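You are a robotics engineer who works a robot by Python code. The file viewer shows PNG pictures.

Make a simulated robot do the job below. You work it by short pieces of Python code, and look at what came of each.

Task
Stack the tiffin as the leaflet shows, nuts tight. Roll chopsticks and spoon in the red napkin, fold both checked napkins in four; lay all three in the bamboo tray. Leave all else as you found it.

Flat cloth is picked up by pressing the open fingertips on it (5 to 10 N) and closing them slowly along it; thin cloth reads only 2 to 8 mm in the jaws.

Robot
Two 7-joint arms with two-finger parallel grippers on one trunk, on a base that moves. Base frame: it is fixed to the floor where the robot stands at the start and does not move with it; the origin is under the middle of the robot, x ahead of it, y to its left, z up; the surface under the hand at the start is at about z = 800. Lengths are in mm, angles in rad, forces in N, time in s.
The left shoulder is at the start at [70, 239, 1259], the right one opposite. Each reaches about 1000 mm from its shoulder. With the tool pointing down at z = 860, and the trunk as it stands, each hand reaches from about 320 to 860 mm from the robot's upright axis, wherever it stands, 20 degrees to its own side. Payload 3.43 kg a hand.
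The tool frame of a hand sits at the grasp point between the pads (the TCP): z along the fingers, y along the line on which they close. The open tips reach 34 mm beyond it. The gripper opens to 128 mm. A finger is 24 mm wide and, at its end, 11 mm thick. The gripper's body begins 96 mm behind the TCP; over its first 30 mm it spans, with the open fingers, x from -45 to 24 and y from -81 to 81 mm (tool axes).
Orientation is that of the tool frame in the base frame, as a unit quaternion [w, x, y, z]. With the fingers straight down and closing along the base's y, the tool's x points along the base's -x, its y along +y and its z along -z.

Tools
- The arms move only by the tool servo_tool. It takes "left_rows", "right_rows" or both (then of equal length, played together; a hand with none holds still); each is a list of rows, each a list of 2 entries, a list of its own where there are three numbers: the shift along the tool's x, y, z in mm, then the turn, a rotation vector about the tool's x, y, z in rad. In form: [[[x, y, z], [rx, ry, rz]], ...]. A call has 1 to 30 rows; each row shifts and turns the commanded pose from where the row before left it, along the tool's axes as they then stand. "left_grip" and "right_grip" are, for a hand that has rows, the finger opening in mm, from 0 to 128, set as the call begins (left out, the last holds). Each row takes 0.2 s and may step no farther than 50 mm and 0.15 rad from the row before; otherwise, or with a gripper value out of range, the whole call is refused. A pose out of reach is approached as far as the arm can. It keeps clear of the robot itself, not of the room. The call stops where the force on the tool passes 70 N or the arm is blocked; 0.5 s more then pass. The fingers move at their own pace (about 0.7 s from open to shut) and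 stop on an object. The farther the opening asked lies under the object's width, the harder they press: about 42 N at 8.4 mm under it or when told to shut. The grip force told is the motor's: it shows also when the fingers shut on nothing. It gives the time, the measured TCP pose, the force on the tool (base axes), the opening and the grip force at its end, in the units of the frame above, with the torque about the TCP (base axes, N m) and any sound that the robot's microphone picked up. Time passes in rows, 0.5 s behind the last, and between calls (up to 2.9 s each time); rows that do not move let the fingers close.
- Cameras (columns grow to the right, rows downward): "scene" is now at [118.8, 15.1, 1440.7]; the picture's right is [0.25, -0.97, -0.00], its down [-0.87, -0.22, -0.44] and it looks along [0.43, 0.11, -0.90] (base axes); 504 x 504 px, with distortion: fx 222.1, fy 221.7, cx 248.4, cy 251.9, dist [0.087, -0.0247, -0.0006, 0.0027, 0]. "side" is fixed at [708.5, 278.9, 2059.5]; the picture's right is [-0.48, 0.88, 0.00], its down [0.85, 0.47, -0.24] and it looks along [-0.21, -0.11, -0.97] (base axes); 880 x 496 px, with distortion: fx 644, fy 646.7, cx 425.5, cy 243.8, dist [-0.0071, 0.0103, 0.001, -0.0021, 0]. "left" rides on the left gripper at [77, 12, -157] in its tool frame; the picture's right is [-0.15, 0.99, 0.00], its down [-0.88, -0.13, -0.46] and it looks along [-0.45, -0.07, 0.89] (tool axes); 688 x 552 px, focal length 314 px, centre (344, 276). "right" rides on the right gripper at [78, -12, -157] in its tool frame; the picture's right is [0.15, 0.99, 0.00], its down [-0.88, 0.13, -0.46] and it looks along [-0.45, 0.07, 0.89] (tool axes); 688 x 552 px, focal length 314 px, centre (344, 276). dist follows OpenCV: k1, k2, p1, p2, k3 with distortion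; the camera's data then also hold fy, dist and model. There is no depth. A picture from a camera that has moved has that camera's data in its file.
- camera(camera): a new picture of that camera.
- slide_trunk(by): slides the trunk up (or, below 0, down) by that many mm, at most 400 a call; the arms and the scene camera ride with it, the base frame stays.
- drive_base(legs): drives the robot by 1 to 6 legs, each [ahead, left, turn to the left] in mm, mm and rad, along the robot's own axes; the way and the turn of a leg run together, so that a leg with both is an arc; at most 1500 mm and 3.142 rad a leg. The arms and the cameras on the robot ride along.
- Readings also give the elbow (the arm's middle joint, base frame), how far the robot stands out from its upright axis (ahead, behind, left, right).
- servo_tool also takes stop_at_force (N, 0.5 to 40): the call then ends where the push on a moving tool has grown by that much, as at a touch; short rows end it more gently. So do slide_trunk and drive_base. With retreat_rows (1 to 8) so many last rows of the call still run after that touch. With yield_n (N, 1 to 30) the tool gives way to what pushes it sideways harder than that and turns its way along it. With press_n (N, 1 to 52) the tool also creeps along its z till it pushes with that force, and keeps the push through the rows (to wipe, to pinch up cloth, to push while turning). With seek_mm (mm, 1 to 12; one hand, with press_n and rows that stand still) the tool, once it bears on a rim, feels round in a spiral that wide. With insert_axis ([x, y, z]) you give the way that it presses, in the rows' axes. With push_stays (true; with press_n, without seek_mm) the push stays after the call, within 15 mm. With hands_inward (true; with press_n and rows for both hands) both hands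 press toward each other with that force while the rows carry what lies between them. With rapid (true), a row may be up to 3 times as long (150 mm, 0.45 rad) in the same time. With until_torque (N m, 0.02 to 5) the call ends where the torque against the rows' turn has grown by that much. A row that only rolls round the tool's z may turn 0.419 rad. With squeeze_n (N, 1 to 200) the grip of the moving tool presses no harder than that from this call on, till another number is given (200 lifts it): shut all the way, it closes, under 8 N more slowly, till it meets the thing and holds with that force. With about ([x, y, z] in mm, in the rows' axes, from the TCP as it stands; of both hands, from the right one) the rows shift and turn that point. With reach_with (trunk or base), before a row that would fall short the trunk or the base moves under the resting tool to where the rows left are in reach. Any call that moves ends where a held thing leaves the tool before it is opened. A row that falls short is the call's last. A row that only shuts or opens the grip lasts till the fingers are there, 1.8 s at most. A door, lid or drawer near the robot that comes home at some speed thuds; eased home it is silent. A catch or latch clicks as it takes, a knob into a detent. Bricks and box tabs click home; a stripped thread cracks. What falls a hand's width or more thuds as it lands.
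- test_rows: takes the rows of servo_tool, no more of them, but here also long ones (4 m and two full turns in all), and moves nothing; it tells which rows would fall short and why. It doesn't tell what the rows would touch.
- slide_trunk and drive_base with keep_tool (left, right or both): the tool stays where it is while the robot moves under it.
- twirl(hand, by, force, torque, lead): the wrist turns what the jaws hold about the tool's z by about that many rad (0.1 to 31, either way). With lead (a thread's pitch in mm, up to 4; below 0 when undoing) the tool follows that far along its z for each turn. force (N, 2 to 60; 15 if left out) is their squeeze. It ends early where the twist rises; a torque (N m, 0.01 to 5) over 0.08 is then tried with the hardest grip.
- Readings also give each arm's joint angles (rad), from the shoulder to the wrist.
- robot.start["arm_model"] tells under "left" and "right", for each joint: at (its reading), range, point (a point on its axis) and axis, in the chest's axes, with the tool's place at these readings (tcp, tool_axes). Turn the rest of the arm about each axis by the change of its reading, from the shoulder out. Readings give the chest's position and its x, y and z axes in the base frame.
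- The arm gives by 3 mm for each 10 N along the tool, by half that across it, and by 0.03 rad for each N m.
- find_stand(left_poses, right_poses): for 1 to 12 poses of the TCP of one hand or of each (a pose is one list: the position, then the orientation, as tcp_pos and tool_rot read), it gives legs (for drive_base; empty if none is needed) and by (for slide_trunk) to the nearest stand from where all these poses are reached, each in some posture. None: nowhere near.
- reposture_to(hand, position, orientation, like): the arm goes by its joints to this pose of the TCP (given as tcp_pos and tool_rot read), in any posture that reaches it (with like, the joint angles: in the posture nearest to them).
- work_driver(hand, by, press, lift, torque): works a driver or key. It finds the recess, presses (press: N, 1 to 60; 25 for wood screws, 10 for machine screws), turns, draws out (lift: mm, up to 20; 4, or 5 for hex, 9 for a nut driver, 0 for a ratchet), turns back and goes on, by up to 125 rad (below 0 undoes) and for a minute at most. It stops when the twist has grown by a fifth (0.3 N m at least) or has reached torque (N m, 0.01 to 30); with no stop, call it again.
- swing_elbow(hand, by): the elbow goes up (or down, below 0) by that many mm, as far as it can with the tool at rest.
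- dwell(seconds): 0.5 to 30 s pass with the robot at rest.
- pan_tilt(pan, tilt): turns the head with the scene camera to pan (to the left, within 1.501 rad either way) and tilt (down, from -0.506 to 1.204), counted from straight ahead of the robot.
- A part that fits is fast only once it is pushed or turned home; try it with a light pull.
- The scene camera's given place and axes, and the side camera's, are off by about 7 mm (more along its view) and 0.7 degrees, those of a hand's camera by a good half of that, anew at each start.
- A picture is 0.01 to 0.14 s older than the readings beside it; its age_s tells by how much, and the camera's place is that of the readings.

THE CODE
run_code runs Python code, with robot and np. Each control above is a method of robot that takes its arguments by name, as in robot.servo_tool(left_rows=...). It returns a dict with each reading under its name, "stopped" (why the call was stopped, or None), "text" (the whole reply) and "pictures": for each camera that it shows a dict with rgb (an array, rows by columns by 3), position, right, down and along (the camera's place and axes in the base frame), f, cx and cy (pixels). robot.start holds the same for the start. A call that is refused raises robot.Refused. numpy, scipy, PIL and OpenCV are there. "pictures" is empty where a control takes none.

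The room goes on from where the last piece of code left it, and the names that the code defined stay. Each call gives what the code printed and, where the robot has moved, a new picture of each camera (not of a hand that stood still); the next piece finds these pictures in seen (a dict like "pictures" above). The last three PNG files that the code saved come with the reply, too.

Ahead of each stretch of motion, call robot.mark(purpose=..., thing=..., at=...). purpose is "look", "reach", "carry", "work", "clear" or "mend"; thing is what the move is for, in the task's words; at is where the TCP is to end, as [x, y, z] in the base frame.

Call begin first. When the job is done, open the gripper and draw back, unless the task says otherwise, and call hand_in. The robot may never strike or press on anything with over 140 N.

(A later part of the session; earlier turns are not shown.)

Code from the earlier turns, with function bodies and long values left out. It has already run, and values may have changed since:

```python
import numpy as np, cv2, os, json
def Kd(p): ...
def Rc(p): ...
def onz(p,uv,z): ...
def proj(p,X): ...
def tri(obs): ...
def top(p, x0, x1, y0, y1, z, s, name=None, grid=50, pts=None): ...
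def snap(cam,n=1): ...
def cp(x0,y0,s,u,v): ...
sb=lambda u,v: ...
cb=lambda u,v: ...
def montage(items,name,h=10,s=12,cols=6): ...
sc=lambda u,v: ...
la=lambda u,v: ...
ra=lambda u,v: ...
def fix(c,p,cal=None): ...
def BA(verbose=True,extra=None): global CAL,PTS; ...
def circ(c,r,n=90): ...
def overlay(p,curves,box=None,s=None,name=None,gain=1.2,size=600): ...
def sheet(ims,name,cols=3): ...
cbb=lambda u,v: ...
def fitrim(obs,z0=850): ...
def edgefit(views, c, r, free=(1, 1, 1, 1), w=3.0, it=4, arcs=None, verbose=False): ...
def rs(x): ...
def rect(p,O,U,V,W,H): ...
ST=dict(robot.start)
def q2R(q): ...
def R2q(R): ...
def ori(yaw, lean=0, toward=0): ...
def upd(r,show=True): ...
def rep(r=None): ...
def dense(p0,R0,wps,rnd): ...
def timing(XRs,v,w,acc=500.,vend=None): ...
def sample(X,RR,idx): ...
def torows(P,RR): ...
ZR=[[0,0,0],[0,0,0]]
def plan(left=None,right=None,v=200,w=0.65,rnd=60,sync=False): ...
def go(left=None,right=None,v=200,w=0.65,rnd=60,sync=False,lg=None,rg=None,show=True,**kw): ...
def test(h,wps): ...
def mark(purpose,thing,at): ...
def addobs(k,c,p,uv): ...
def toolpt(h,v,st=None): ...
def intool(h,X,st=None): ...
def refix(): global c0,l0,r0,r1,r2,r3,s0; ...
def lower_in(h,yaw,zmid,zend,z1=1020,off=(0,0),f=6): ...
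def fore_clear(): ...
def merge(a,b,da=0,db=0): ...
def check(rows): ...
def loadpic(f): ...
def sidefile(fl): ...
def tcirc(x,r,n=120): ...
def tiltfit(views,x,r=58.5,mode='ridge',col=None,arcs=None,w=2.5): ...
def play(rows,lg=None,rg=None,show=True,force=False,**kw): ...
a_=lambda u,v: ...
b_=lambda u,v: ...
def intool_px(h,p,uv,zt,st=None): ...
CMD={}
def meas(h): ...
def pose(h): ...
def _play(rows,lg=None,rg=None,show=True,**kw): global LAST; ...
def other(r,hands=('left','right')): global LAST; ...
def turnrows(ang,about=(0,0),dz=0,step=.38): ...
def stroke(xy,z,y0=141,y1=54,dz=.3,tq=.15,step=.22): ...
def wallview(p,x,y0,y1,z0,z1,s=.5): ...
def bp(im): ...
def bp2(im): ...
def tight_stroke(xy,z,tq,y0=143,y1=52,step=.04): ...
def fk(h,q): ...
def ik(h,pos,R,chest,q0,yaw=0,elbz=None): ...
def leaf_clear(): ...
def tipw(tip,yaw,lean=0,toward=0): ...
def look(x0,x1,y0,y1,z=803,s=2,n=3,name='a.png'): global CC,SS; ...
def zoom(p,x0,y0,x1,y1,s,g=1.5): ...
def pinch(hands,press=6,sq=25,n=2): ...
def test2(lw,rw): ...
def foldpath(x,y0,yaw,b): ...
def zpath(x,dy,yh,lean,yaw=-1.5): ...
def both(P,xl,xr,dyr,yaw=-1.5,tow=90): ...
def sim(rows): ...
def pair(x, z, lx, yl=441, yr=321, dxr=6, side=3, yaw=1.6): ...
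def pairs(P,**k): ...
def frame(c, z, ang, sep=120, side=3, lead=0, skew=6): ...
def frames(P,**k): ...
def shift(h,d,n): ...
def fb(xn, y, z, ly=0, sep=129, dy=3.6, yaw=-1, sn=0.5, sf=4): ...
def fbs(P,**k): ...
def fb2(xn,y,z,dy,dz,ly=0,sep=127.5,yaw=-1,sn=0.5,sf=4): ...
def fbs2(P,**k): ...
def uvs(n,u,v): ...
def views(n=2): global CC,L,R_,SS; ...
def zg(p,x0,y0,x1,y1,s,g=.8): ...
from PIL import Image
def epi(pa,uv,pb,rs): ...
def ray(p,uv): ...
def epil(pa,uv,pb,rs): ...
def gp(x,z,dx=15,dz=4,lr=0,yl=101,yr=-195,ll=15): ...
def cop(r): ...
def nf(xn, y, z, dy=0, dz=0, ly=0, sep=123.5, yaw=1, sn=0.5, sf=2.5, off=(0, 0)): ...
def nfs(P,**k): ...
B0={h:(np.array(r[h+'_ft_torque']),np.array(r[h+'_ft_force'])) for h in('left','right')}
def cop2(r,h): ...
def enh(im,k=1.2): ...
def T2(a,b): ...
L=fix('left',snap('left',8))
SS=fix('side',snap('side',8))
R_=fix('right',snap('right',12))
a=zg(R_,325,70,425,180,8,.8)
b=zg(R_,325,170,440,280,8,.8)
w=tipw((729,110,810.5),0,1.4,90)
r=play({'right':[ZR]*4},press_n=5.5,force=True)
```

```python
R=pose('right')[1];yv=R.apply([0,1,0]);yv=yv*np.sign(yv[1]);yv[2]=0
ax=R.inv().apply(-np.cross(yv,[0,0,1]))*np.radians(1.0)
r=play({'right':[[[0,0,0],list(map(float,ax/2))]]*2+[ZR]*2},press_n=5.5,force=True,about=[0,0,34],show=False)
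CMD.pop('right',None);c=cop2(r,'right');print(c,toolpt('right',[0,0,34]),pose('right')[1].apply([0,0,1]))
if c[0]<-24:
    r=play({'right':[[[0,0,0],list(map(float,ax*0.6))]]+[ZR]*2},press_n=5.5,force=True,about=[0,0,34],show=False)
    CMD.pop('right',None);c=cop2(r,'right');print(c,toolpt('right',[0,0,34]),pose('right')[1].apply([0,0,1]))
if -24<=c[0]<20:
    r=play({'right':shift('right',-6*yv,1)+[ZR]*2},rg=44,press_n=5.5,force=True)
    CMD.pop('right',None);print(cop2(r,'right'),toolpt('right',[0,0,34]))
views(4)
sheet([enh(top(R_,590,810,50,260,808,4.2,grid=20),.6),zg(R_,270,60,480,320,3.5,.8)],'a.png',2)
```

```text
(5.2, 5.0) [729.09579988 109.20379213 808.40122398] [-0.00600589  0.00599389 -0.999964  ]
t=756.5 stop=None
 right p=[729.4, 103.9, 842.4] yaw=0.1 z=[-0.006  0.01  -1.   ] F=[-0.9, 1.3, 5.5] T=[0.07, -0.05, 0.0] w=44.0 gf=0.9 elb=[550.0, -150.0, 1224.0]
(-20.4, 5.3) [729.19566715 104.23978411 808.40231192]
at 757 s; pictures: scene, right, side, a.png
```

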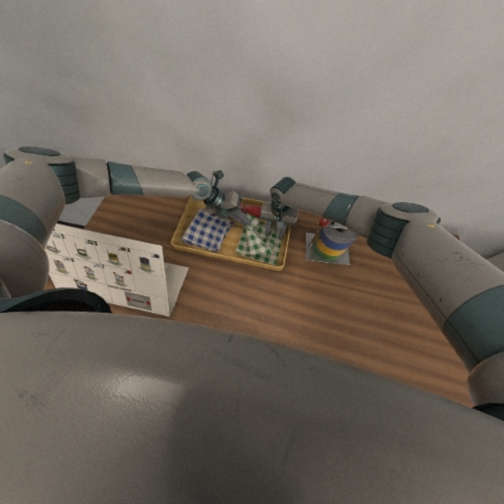

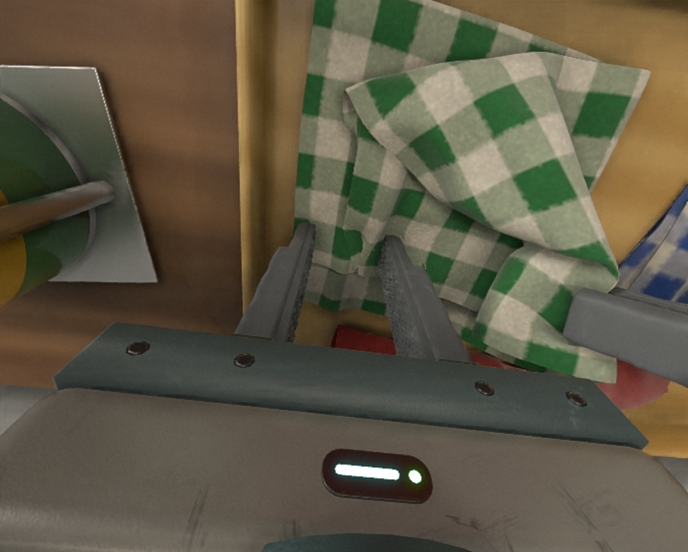

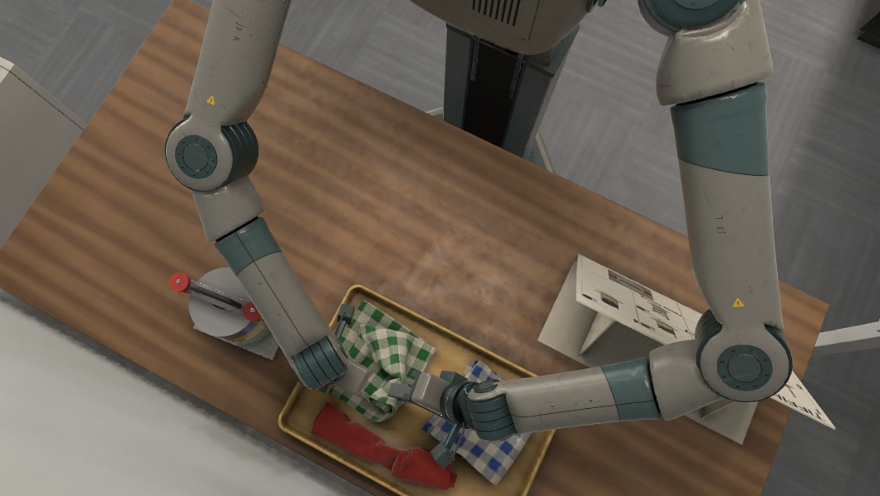

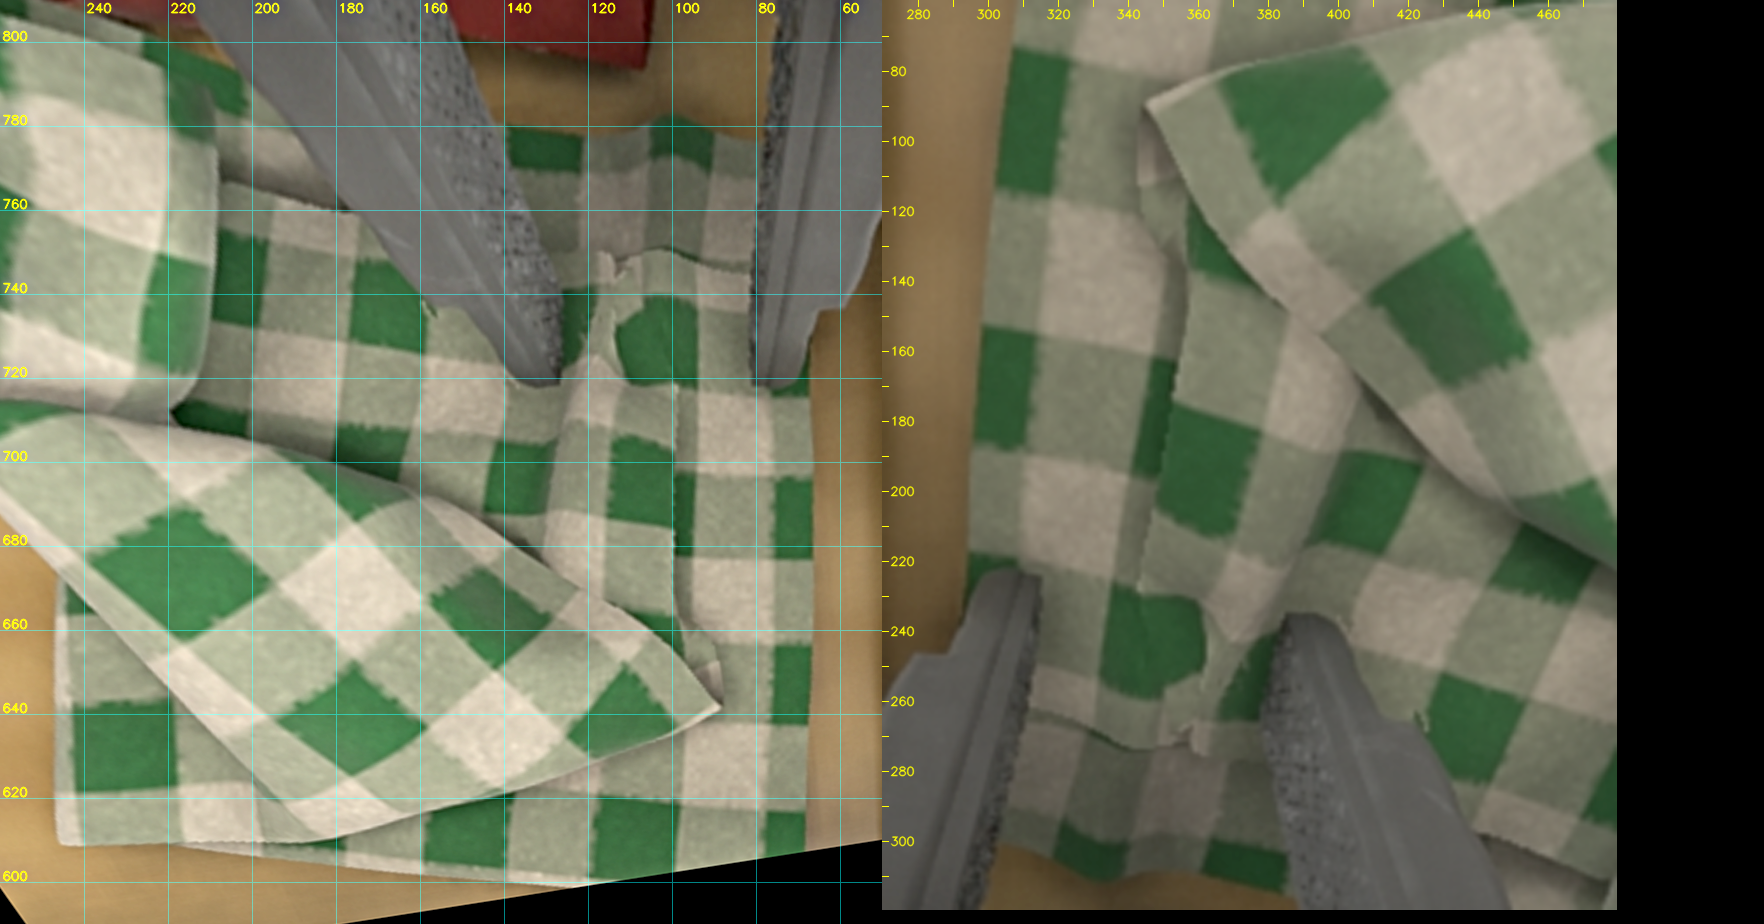

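```python
mark('mend','green checked napkin',pose('right')[0])
r=play({'right':shift('right',6*yv,1)+[ZR]},rg=56,press_n=5.5,force=True,show=False)
CMD.pop('right',None)
R=pose('right')[1];sg=np.sign(R.apply([0,1,0])[1]);ab=[0,float(-sg*33),34]
r=play({'right':[[[0,0,0],list(map(float,-ax*2.3/2))]]*2+[ZR]},press_n=5,force=True,about=ab,show=False)
CMD.pop('right',None);print(cop2(r,'right'),toolpt('right',[0,0,34]),pose('right')[1].apply([0,0,1]))
views(3);im0=enh(top(R_,620,810,50,260,808,4.2,grid=20),.6)
mark('work','green checked napkin',pose('right')[0]-[0,7,0])
r=play({'right':shift('right',-7*yv,1)+[ZR]*2},rg=42,press_n=5,force=True)
CMD.pop('right',None);print(cop2(r,'right'),toolpt('right',[0,0,34]))
views(4)
sheet([im0,enh(top(R_,620,810,50,260,808,4.2,grid=20),.6)],'a.png',2)
```

```text
(-28.2, 5.3) [729.46682455 108.95573168 809.21971426] [ 0.00196543  0.03399211 -0.99942017]
t=759.1 stop=None
 right p=[729.4, 101.6, 843.1] yaw=0.1 z=[-0.002  0.04  -0.999] F=[0.0, 0.4, 4.5] T=[0.01, -0.06, 0.0] w=40.8 gf=0.1 elb=[549.0, -161.0, 1222.0]
(-32.0, 4.3) [729.33066787 102.95938553 809.12725704]
at 759 s; pictures: scene, right, side, a.png
```

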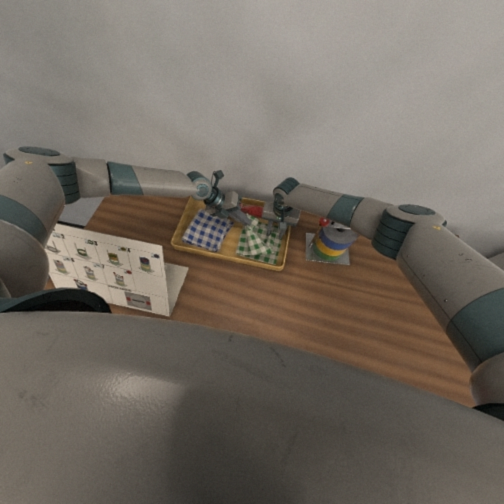

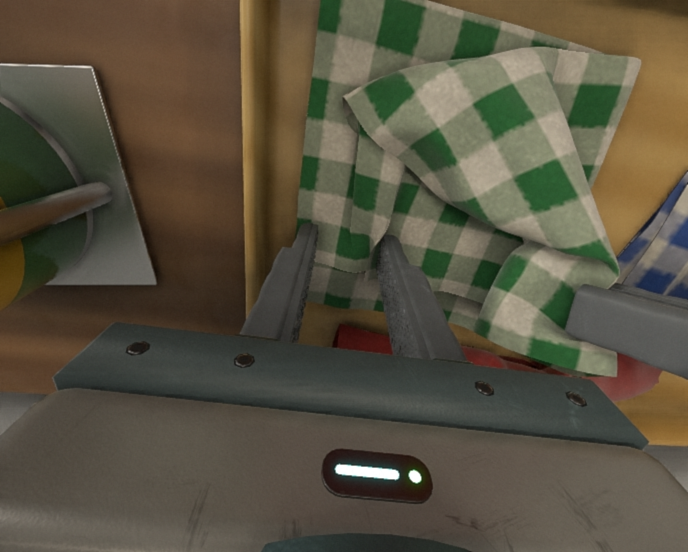

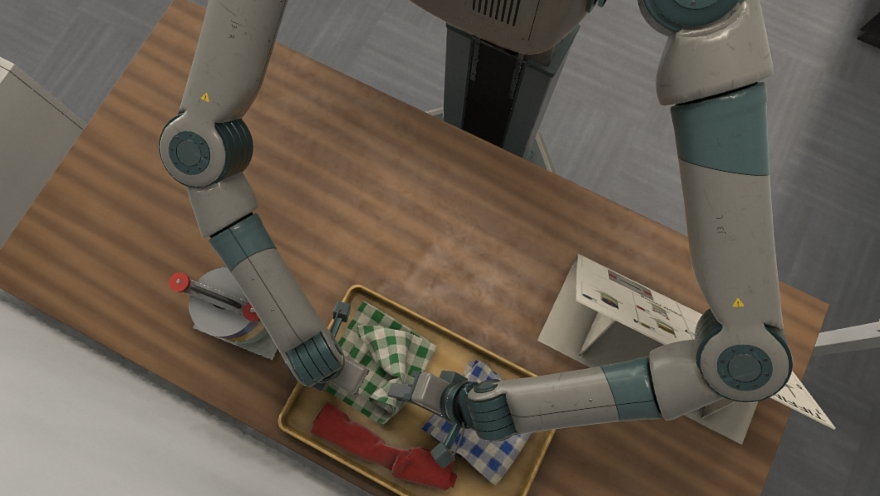

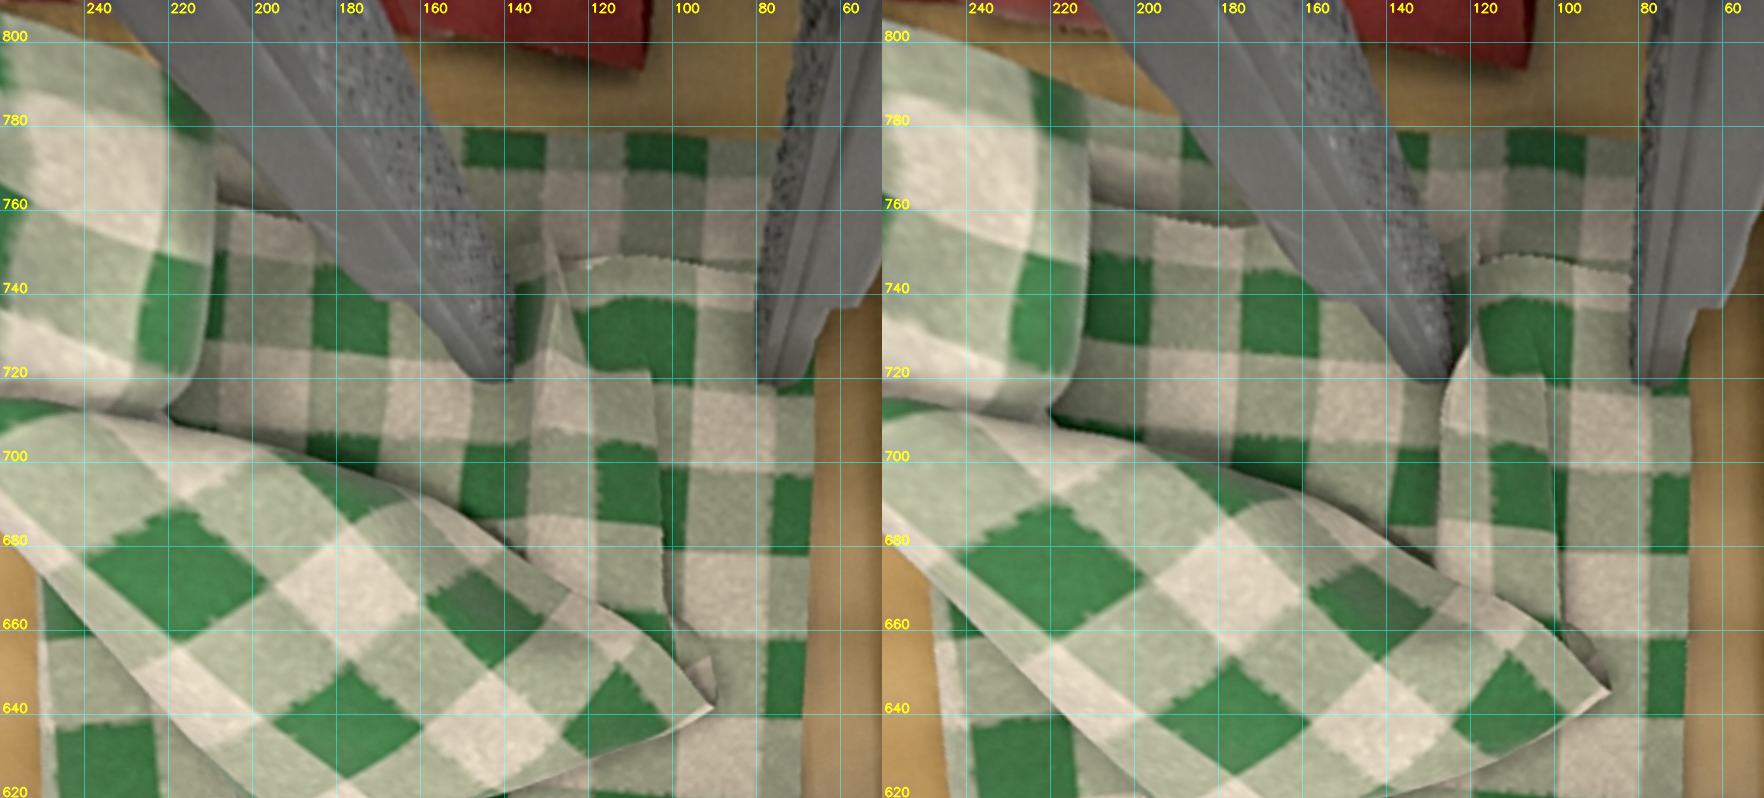

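```python
w1=tipw((729.3,104,812.5),0,1,90);w2=tipw((730,118,812),0)
mark('reach','green checked napkin',w2[0])
r=go(right=[w1,w2],v=35,rnd=3,show=False)
r=play({'right':[ZR]*2},rg=0,squeeze_n=12,force=True)
views(3);im0=enh(top(R_,620,810,50,260,808,4.2,grid=20),.6)
w=tipw((730,118,826),0)
mark('work','green checked napkin',w[0])
r=go(right=[w],v=30)
views(4)
sheet([im0,enh(top(R_,620,810,50,260,808,4.2,grid=20),.6)],'a.png',2)
sheet([zg(R_,270,120,430,320,4.5,.8),zg(L,300,130,460,330,4.5,.8)],'b.png',2)
```

```text
t=763.3 stop=None
 right p=[729.1, 117.2, 843.8] yaw=0.1 z=[ 0.004  0.004 -1.   ] F=[0.5, -0.3, 0.7] T=[0.08, 0.03, 0.02] w=12.2 gf=12.1 elb=[548.0, -138.0, 1223.0]
t=764.4 stop=None
 right p=[730.5, 118.2, 859.4] yaw=0.1 z=[-0.004 -0.    -1.   ] F=[-0.5, -0.7, -0.2] T=[0.13, -0.1, -0.01] w=12.2 gf=12.7 elb=[553.0, -142.0, 1230.0]
at 764 s; pictures: scene, right, side, a.png, b.png
```

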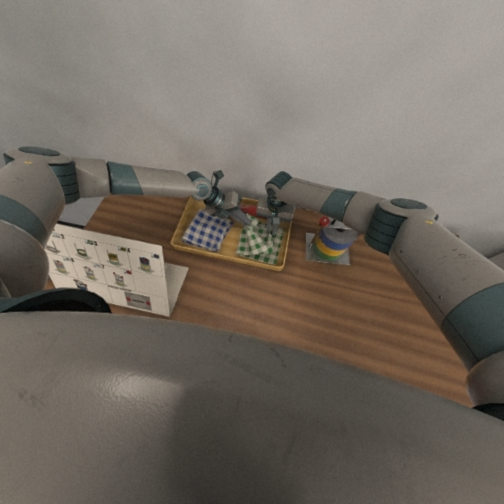

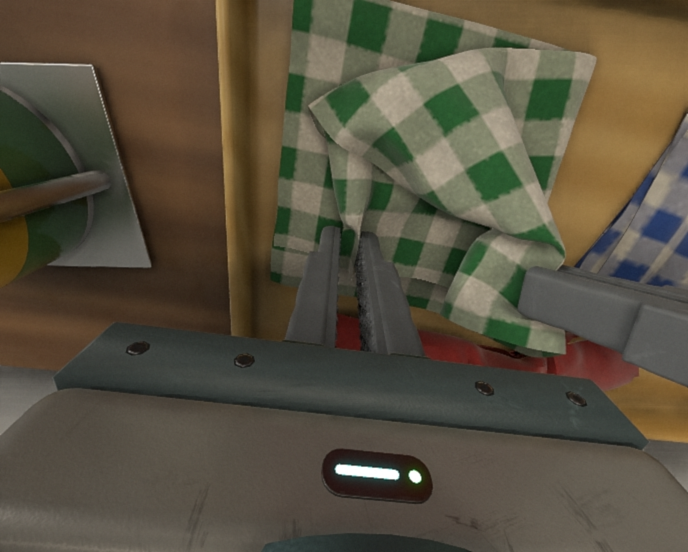

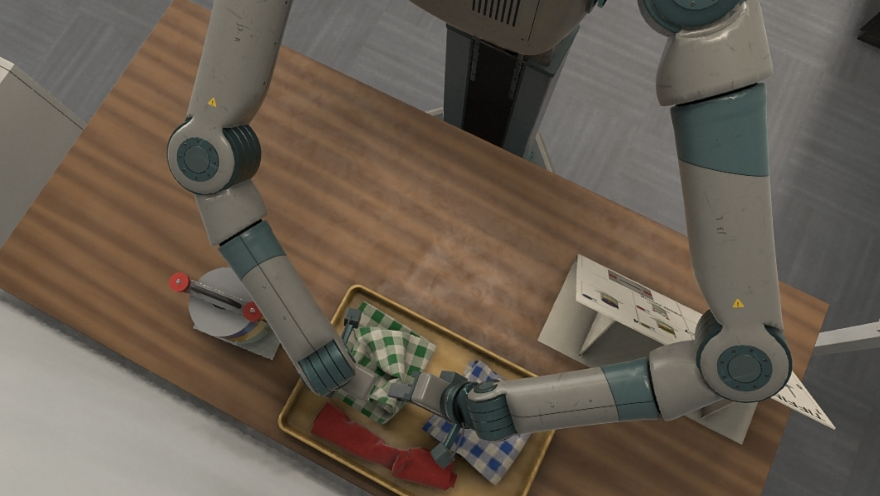

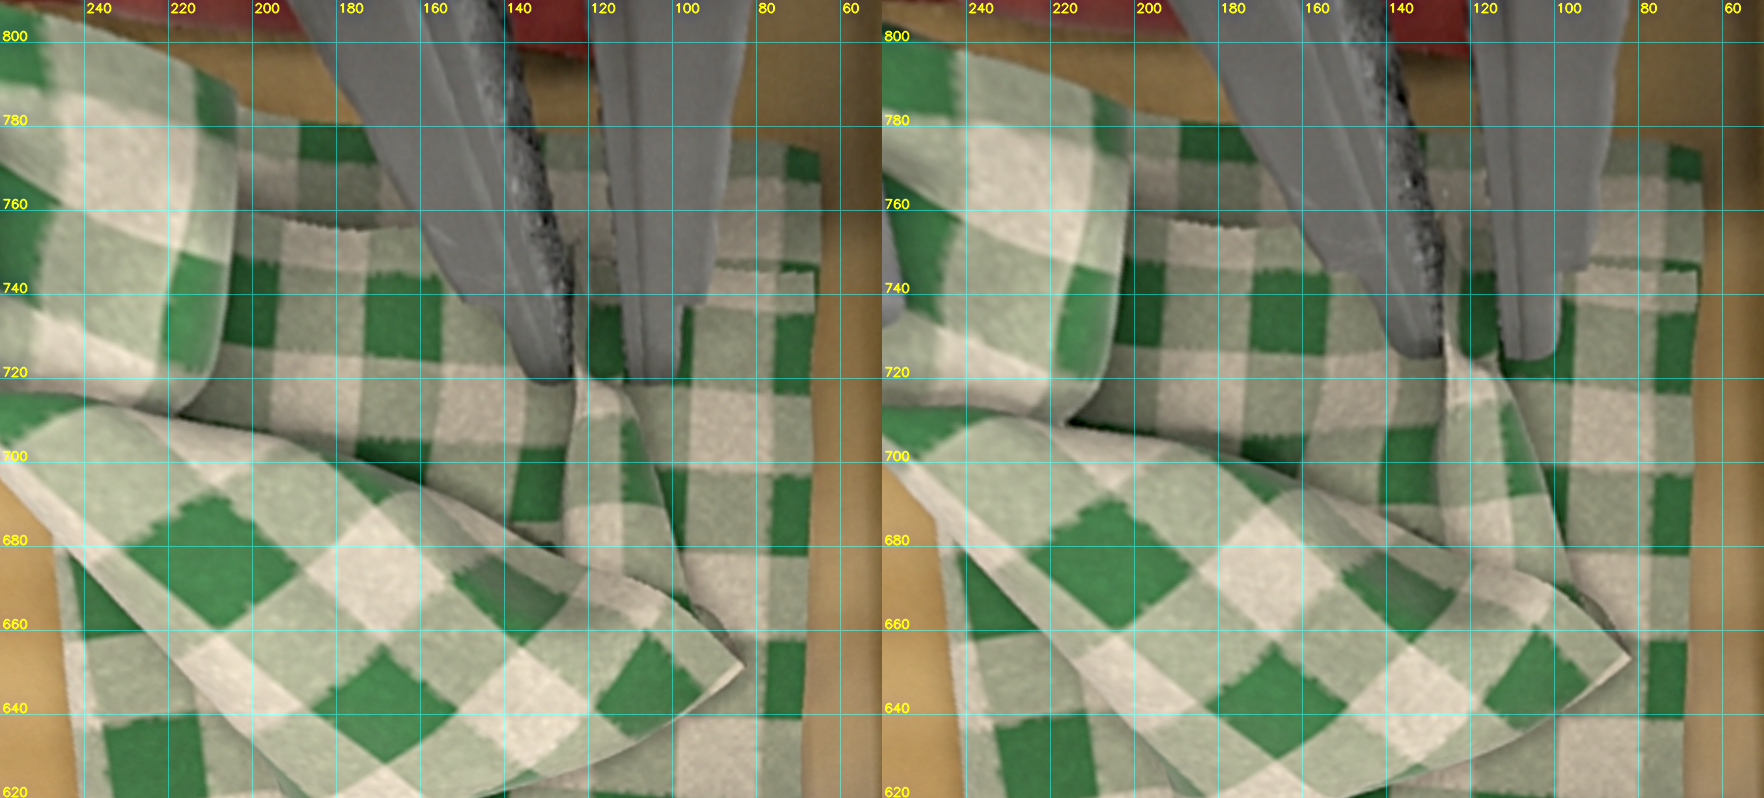

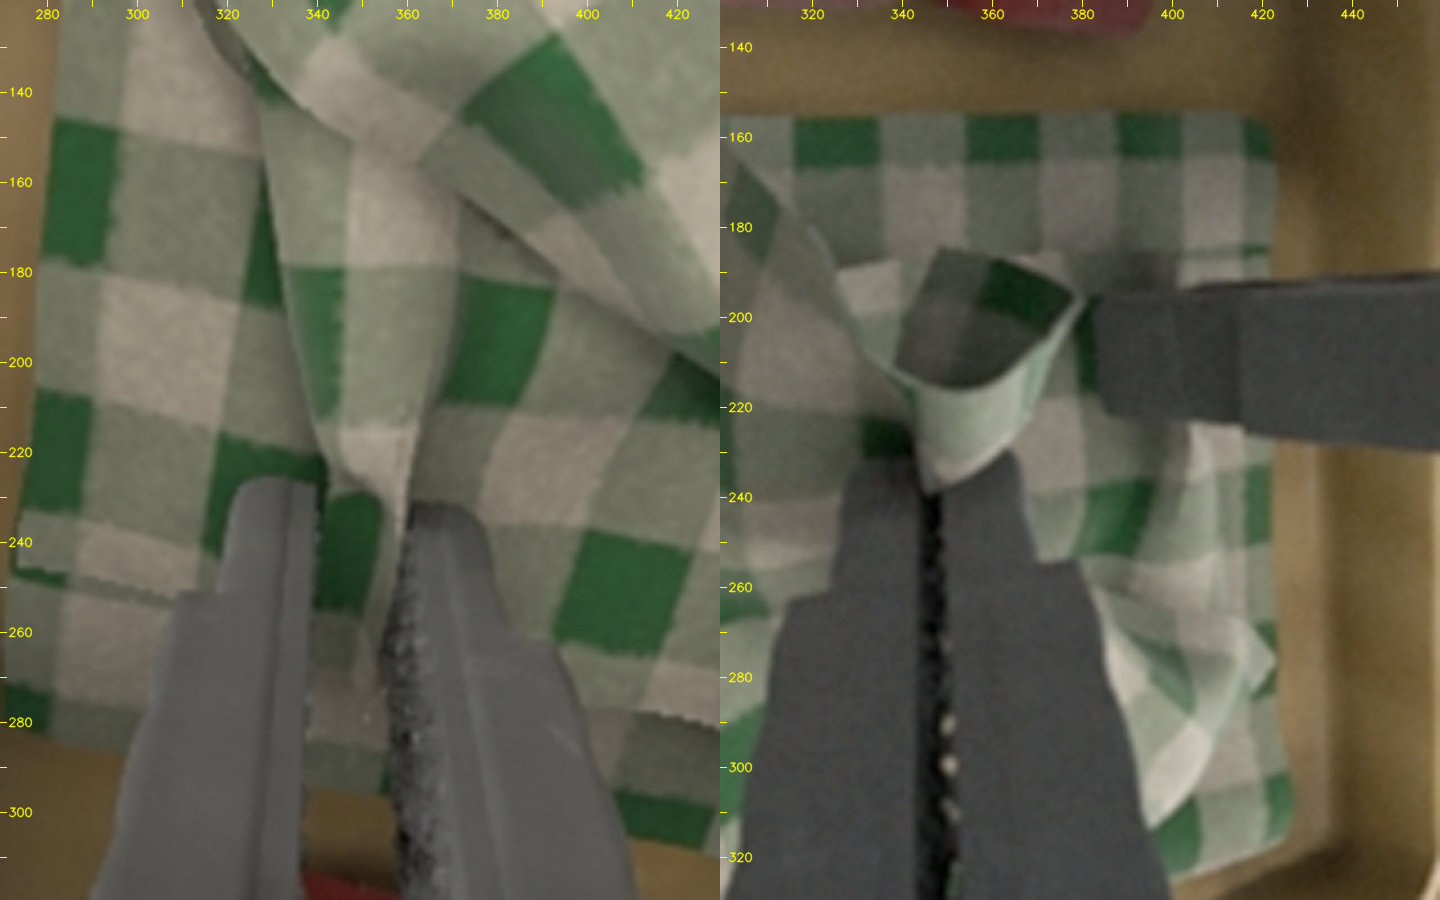

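```python
w=tipw((729,110,811.5),0)
mark('carry','green checked napkin',w[0])
r=go(right=[tipw((729,110,820),0),w],v=35,rnd=4,show=False)
w2=tipw((728,112,822),0)
r=play({'right':[ZR]},rg=34,squeeze_n=200,force=True,show=False)
r=go(right=[w2],v=45)
views(4)
sheet([enh(top(R_,620,810,50,260,808,4.2,grid=20),.6),zg(R_,280,130,440,320,4.2,.8)],'a.png',2)
```

```text
t=767.0 stop=None
 right p=[728.2, 112.2, 855.5] yaw=-0.5 z=[ 0.002 -0.    -1.   ] F=[0.2, -0.6, -0.3] T=[0.11, 0.03, -0.01] w=34.2 gf=0.0 elb=[551.0, -149.0, 1227.0]
at 767 s; pictures: scene, right, side, a.png
```

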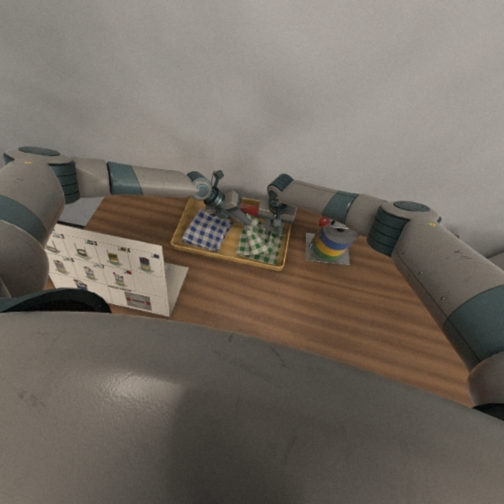

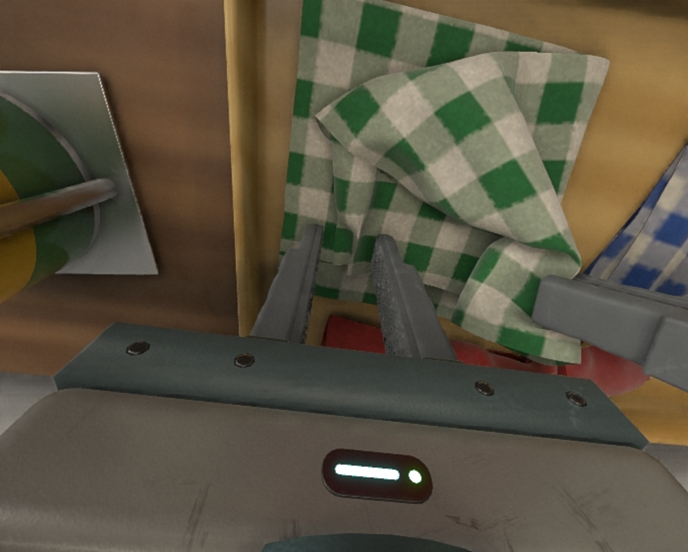

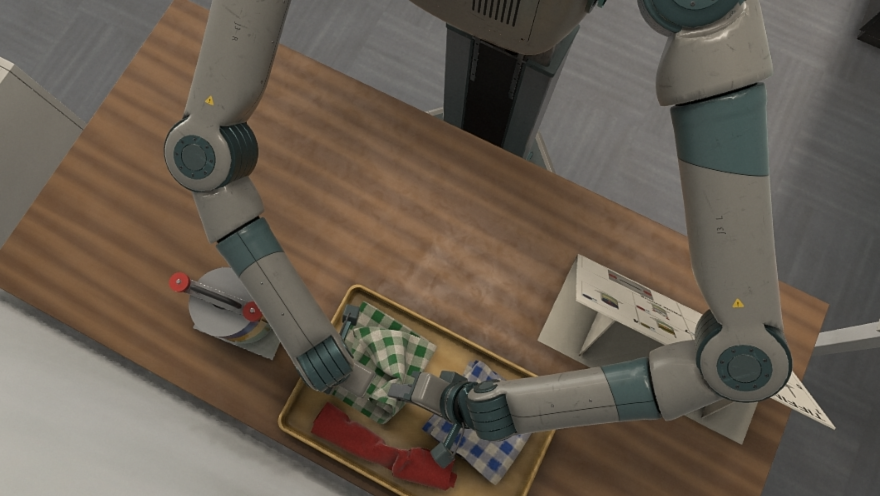

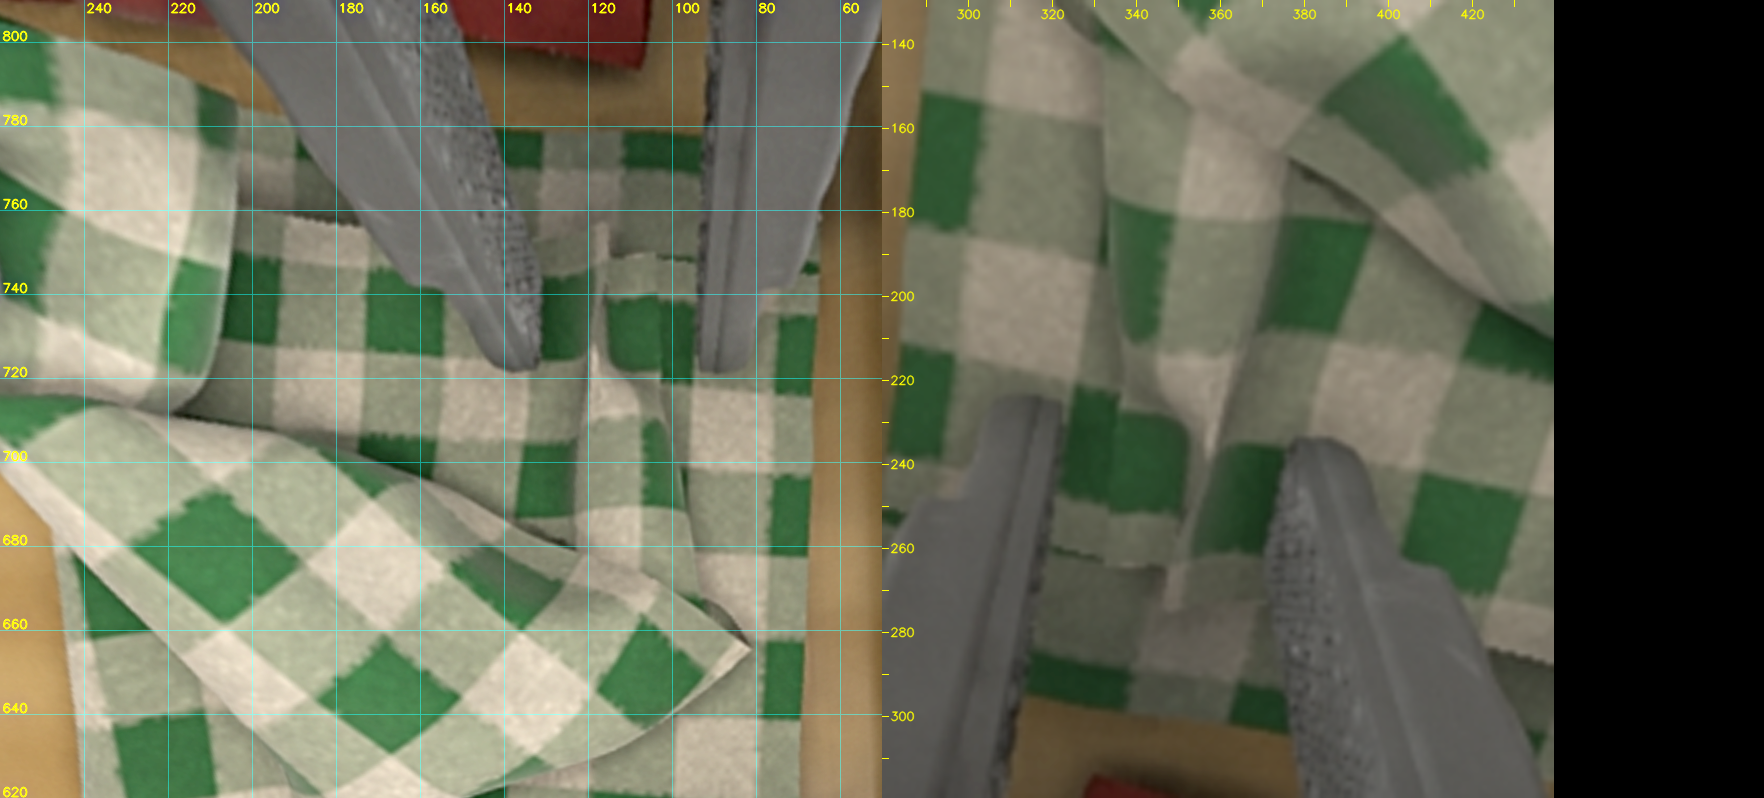

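```python
B0['right']=(np.array(ST['right_ft_torque']),np.array(ST['right_ft_force']))
w=tipw((732,131,812),0,1.0,-90)
mark('work','green checked napkin',w[0])
r=go(right=[tipw((732,130.5,823),0,1.0,-90),w],v=45,rnd=4,show=False)
r=play({'right':[ZR]*3},press_n=5.5,force=True,show=False)
CMD.pop('right',None);c=cop2(r,'right');print(c,toolpt('right',[0,0,34]),pose('right')[1].apply([0,0,1]))
views(3);im0=enh(top(R_,620,810,50,260,808,4.2,grid=20),.6)
r=play({'right':shift('right',-5.5*yv,1)+[ZR]*2},rg=45,press_n=5.5,force=True)
CMD.pop('right',None);print(cop2(r,'right'),toolpt('right',[0,0,34]))
views(4)
sheet([im0,enh(top(R_,620,810,50,260,808,4.2,grid=20),.6)],'a.png',2)
```

```text
(12.7, 6.1) [732.20054396 131.15603536 808.80435172] [ 1.59989601e-05 -1.59989601e-02 -9.99872008e-01]
t=770.2 stop=None
 right p=[732.3, 128.4, 842.8] yaw=0.2 z=[ 0.004 -0.01  -1.   ] F=[-0.2, 1.0, 4.8] T=[0.16, -0.06, 0.0] w=45.2 gf=0.1 elb=[545.0, -120.0, 1220.0]
(-0.9, 5.1) [732.43667549 128.06028321 808.80197193]
at 770 s; pictures: scene, right, side, a.png
```

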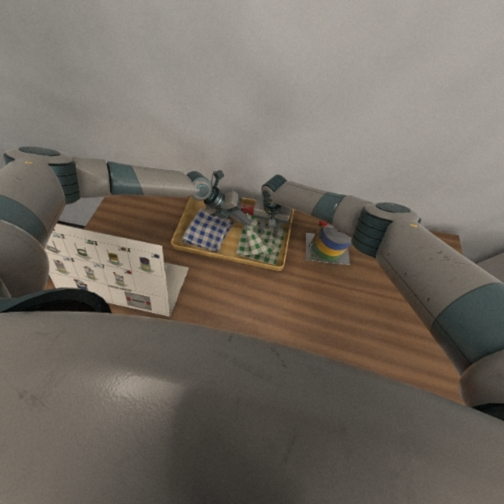

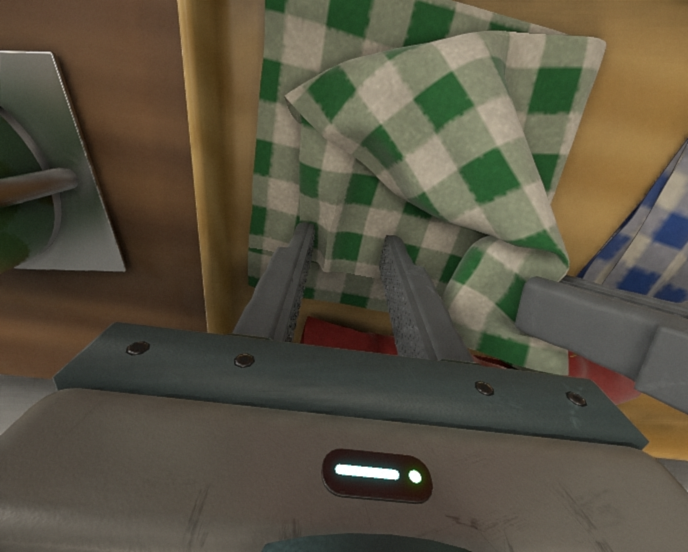

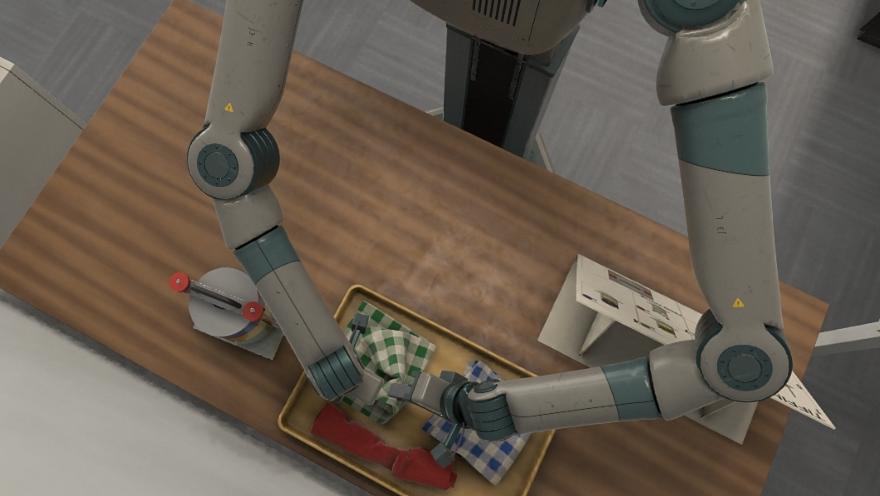

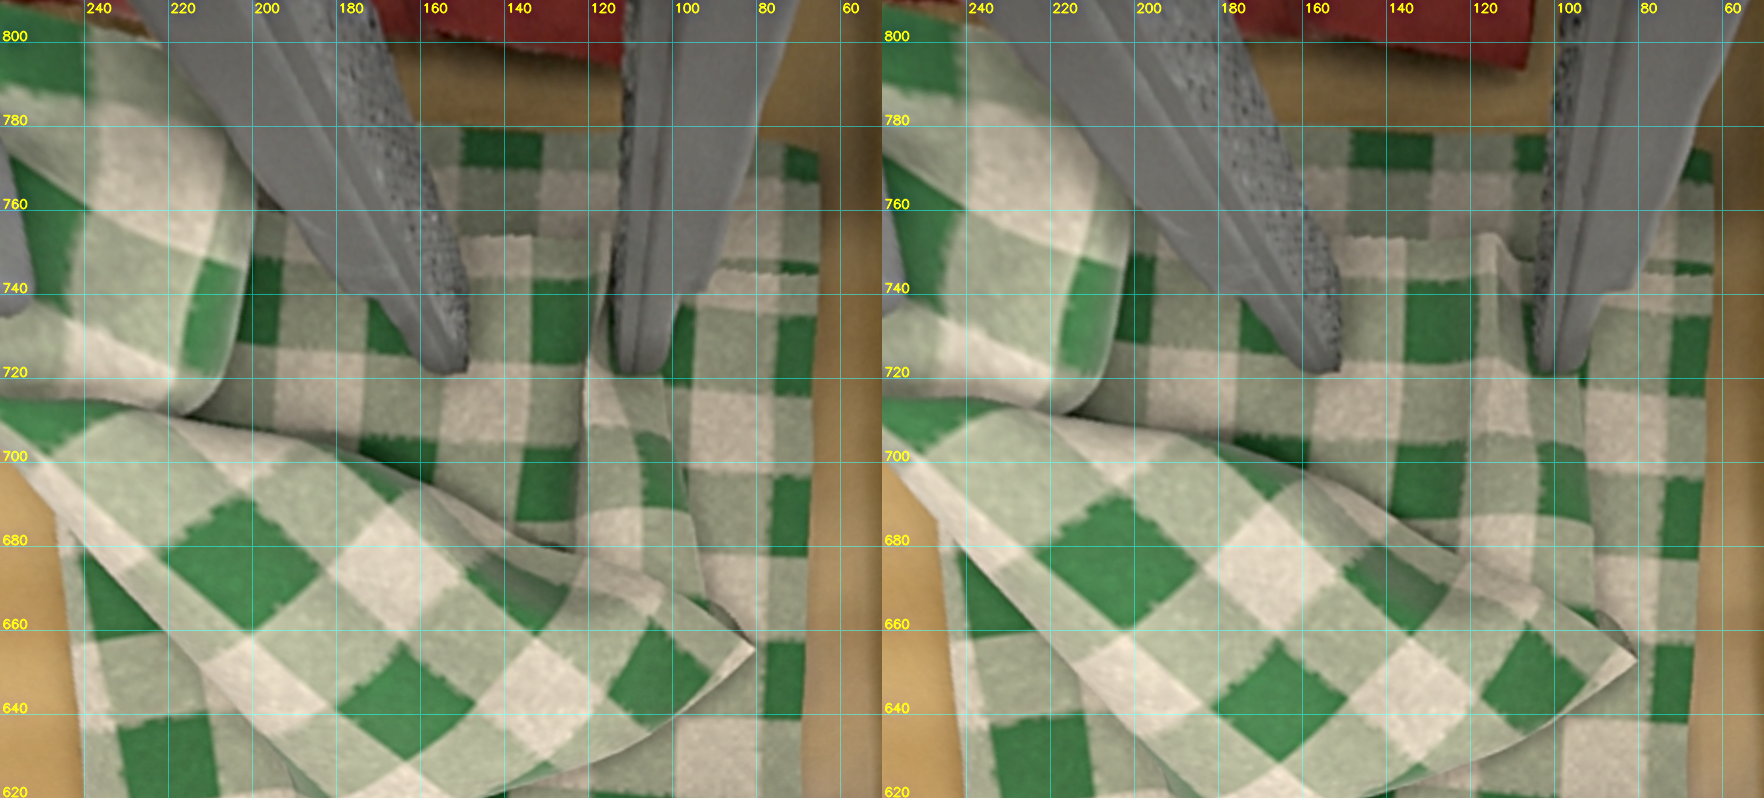

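```python
r=play({'right':shift('right',-4*yv,1)+[ZR]},rg=53,press_n=5.5,force=True,show=False)
CMD.pop('right',None)
views(3);im0=enh(top(R_,620,810,50,260,808,4.2,grid=20),.6)
p=toolpt('right',[0,0,34])
wr=[tipw((p[0],p[1]-2,835),0),tipw((715,95,885),0),tipw((610,85,890),0)]
mark('clear','green checked napkin',wr[-1][0])
r=go(right=wr,v=140,rnd=25,show=False)
wl=[tipw((717,188,862),-177,30,-82),tipw((716,176,842),-180,28,-90)]
mark('carry','green checked napkin',wl[-1][0])
r=go(left=wl,v=45,w=0.4,rnd=20)
views(4)
sheet([im0,enh(top(L,590,810,50,260,810,4.2,grid=20),.6)],'a.png',2)
sheet([enh(top(R_,570,790,50,260,810,4.2,grid=20),.6),enh(top(SS,580,800,50,260,810,4.2,grid=20),.6)],'b.png',2)
```

```text
t=775.2 stop=None
 left p=[716.1, 190.9, 872.7] yaw=-179.7 z=[ 0.001 -0.468 -0.884] F=[0.3, -0.7, 0.3] T=[0.1, 0.02, 0.01] w=2.0 gf=19.8 elb=[505.0, 511.0, 1251.0]
at 775 s; pictures: scene, right, left, side, a.png, b.png
```

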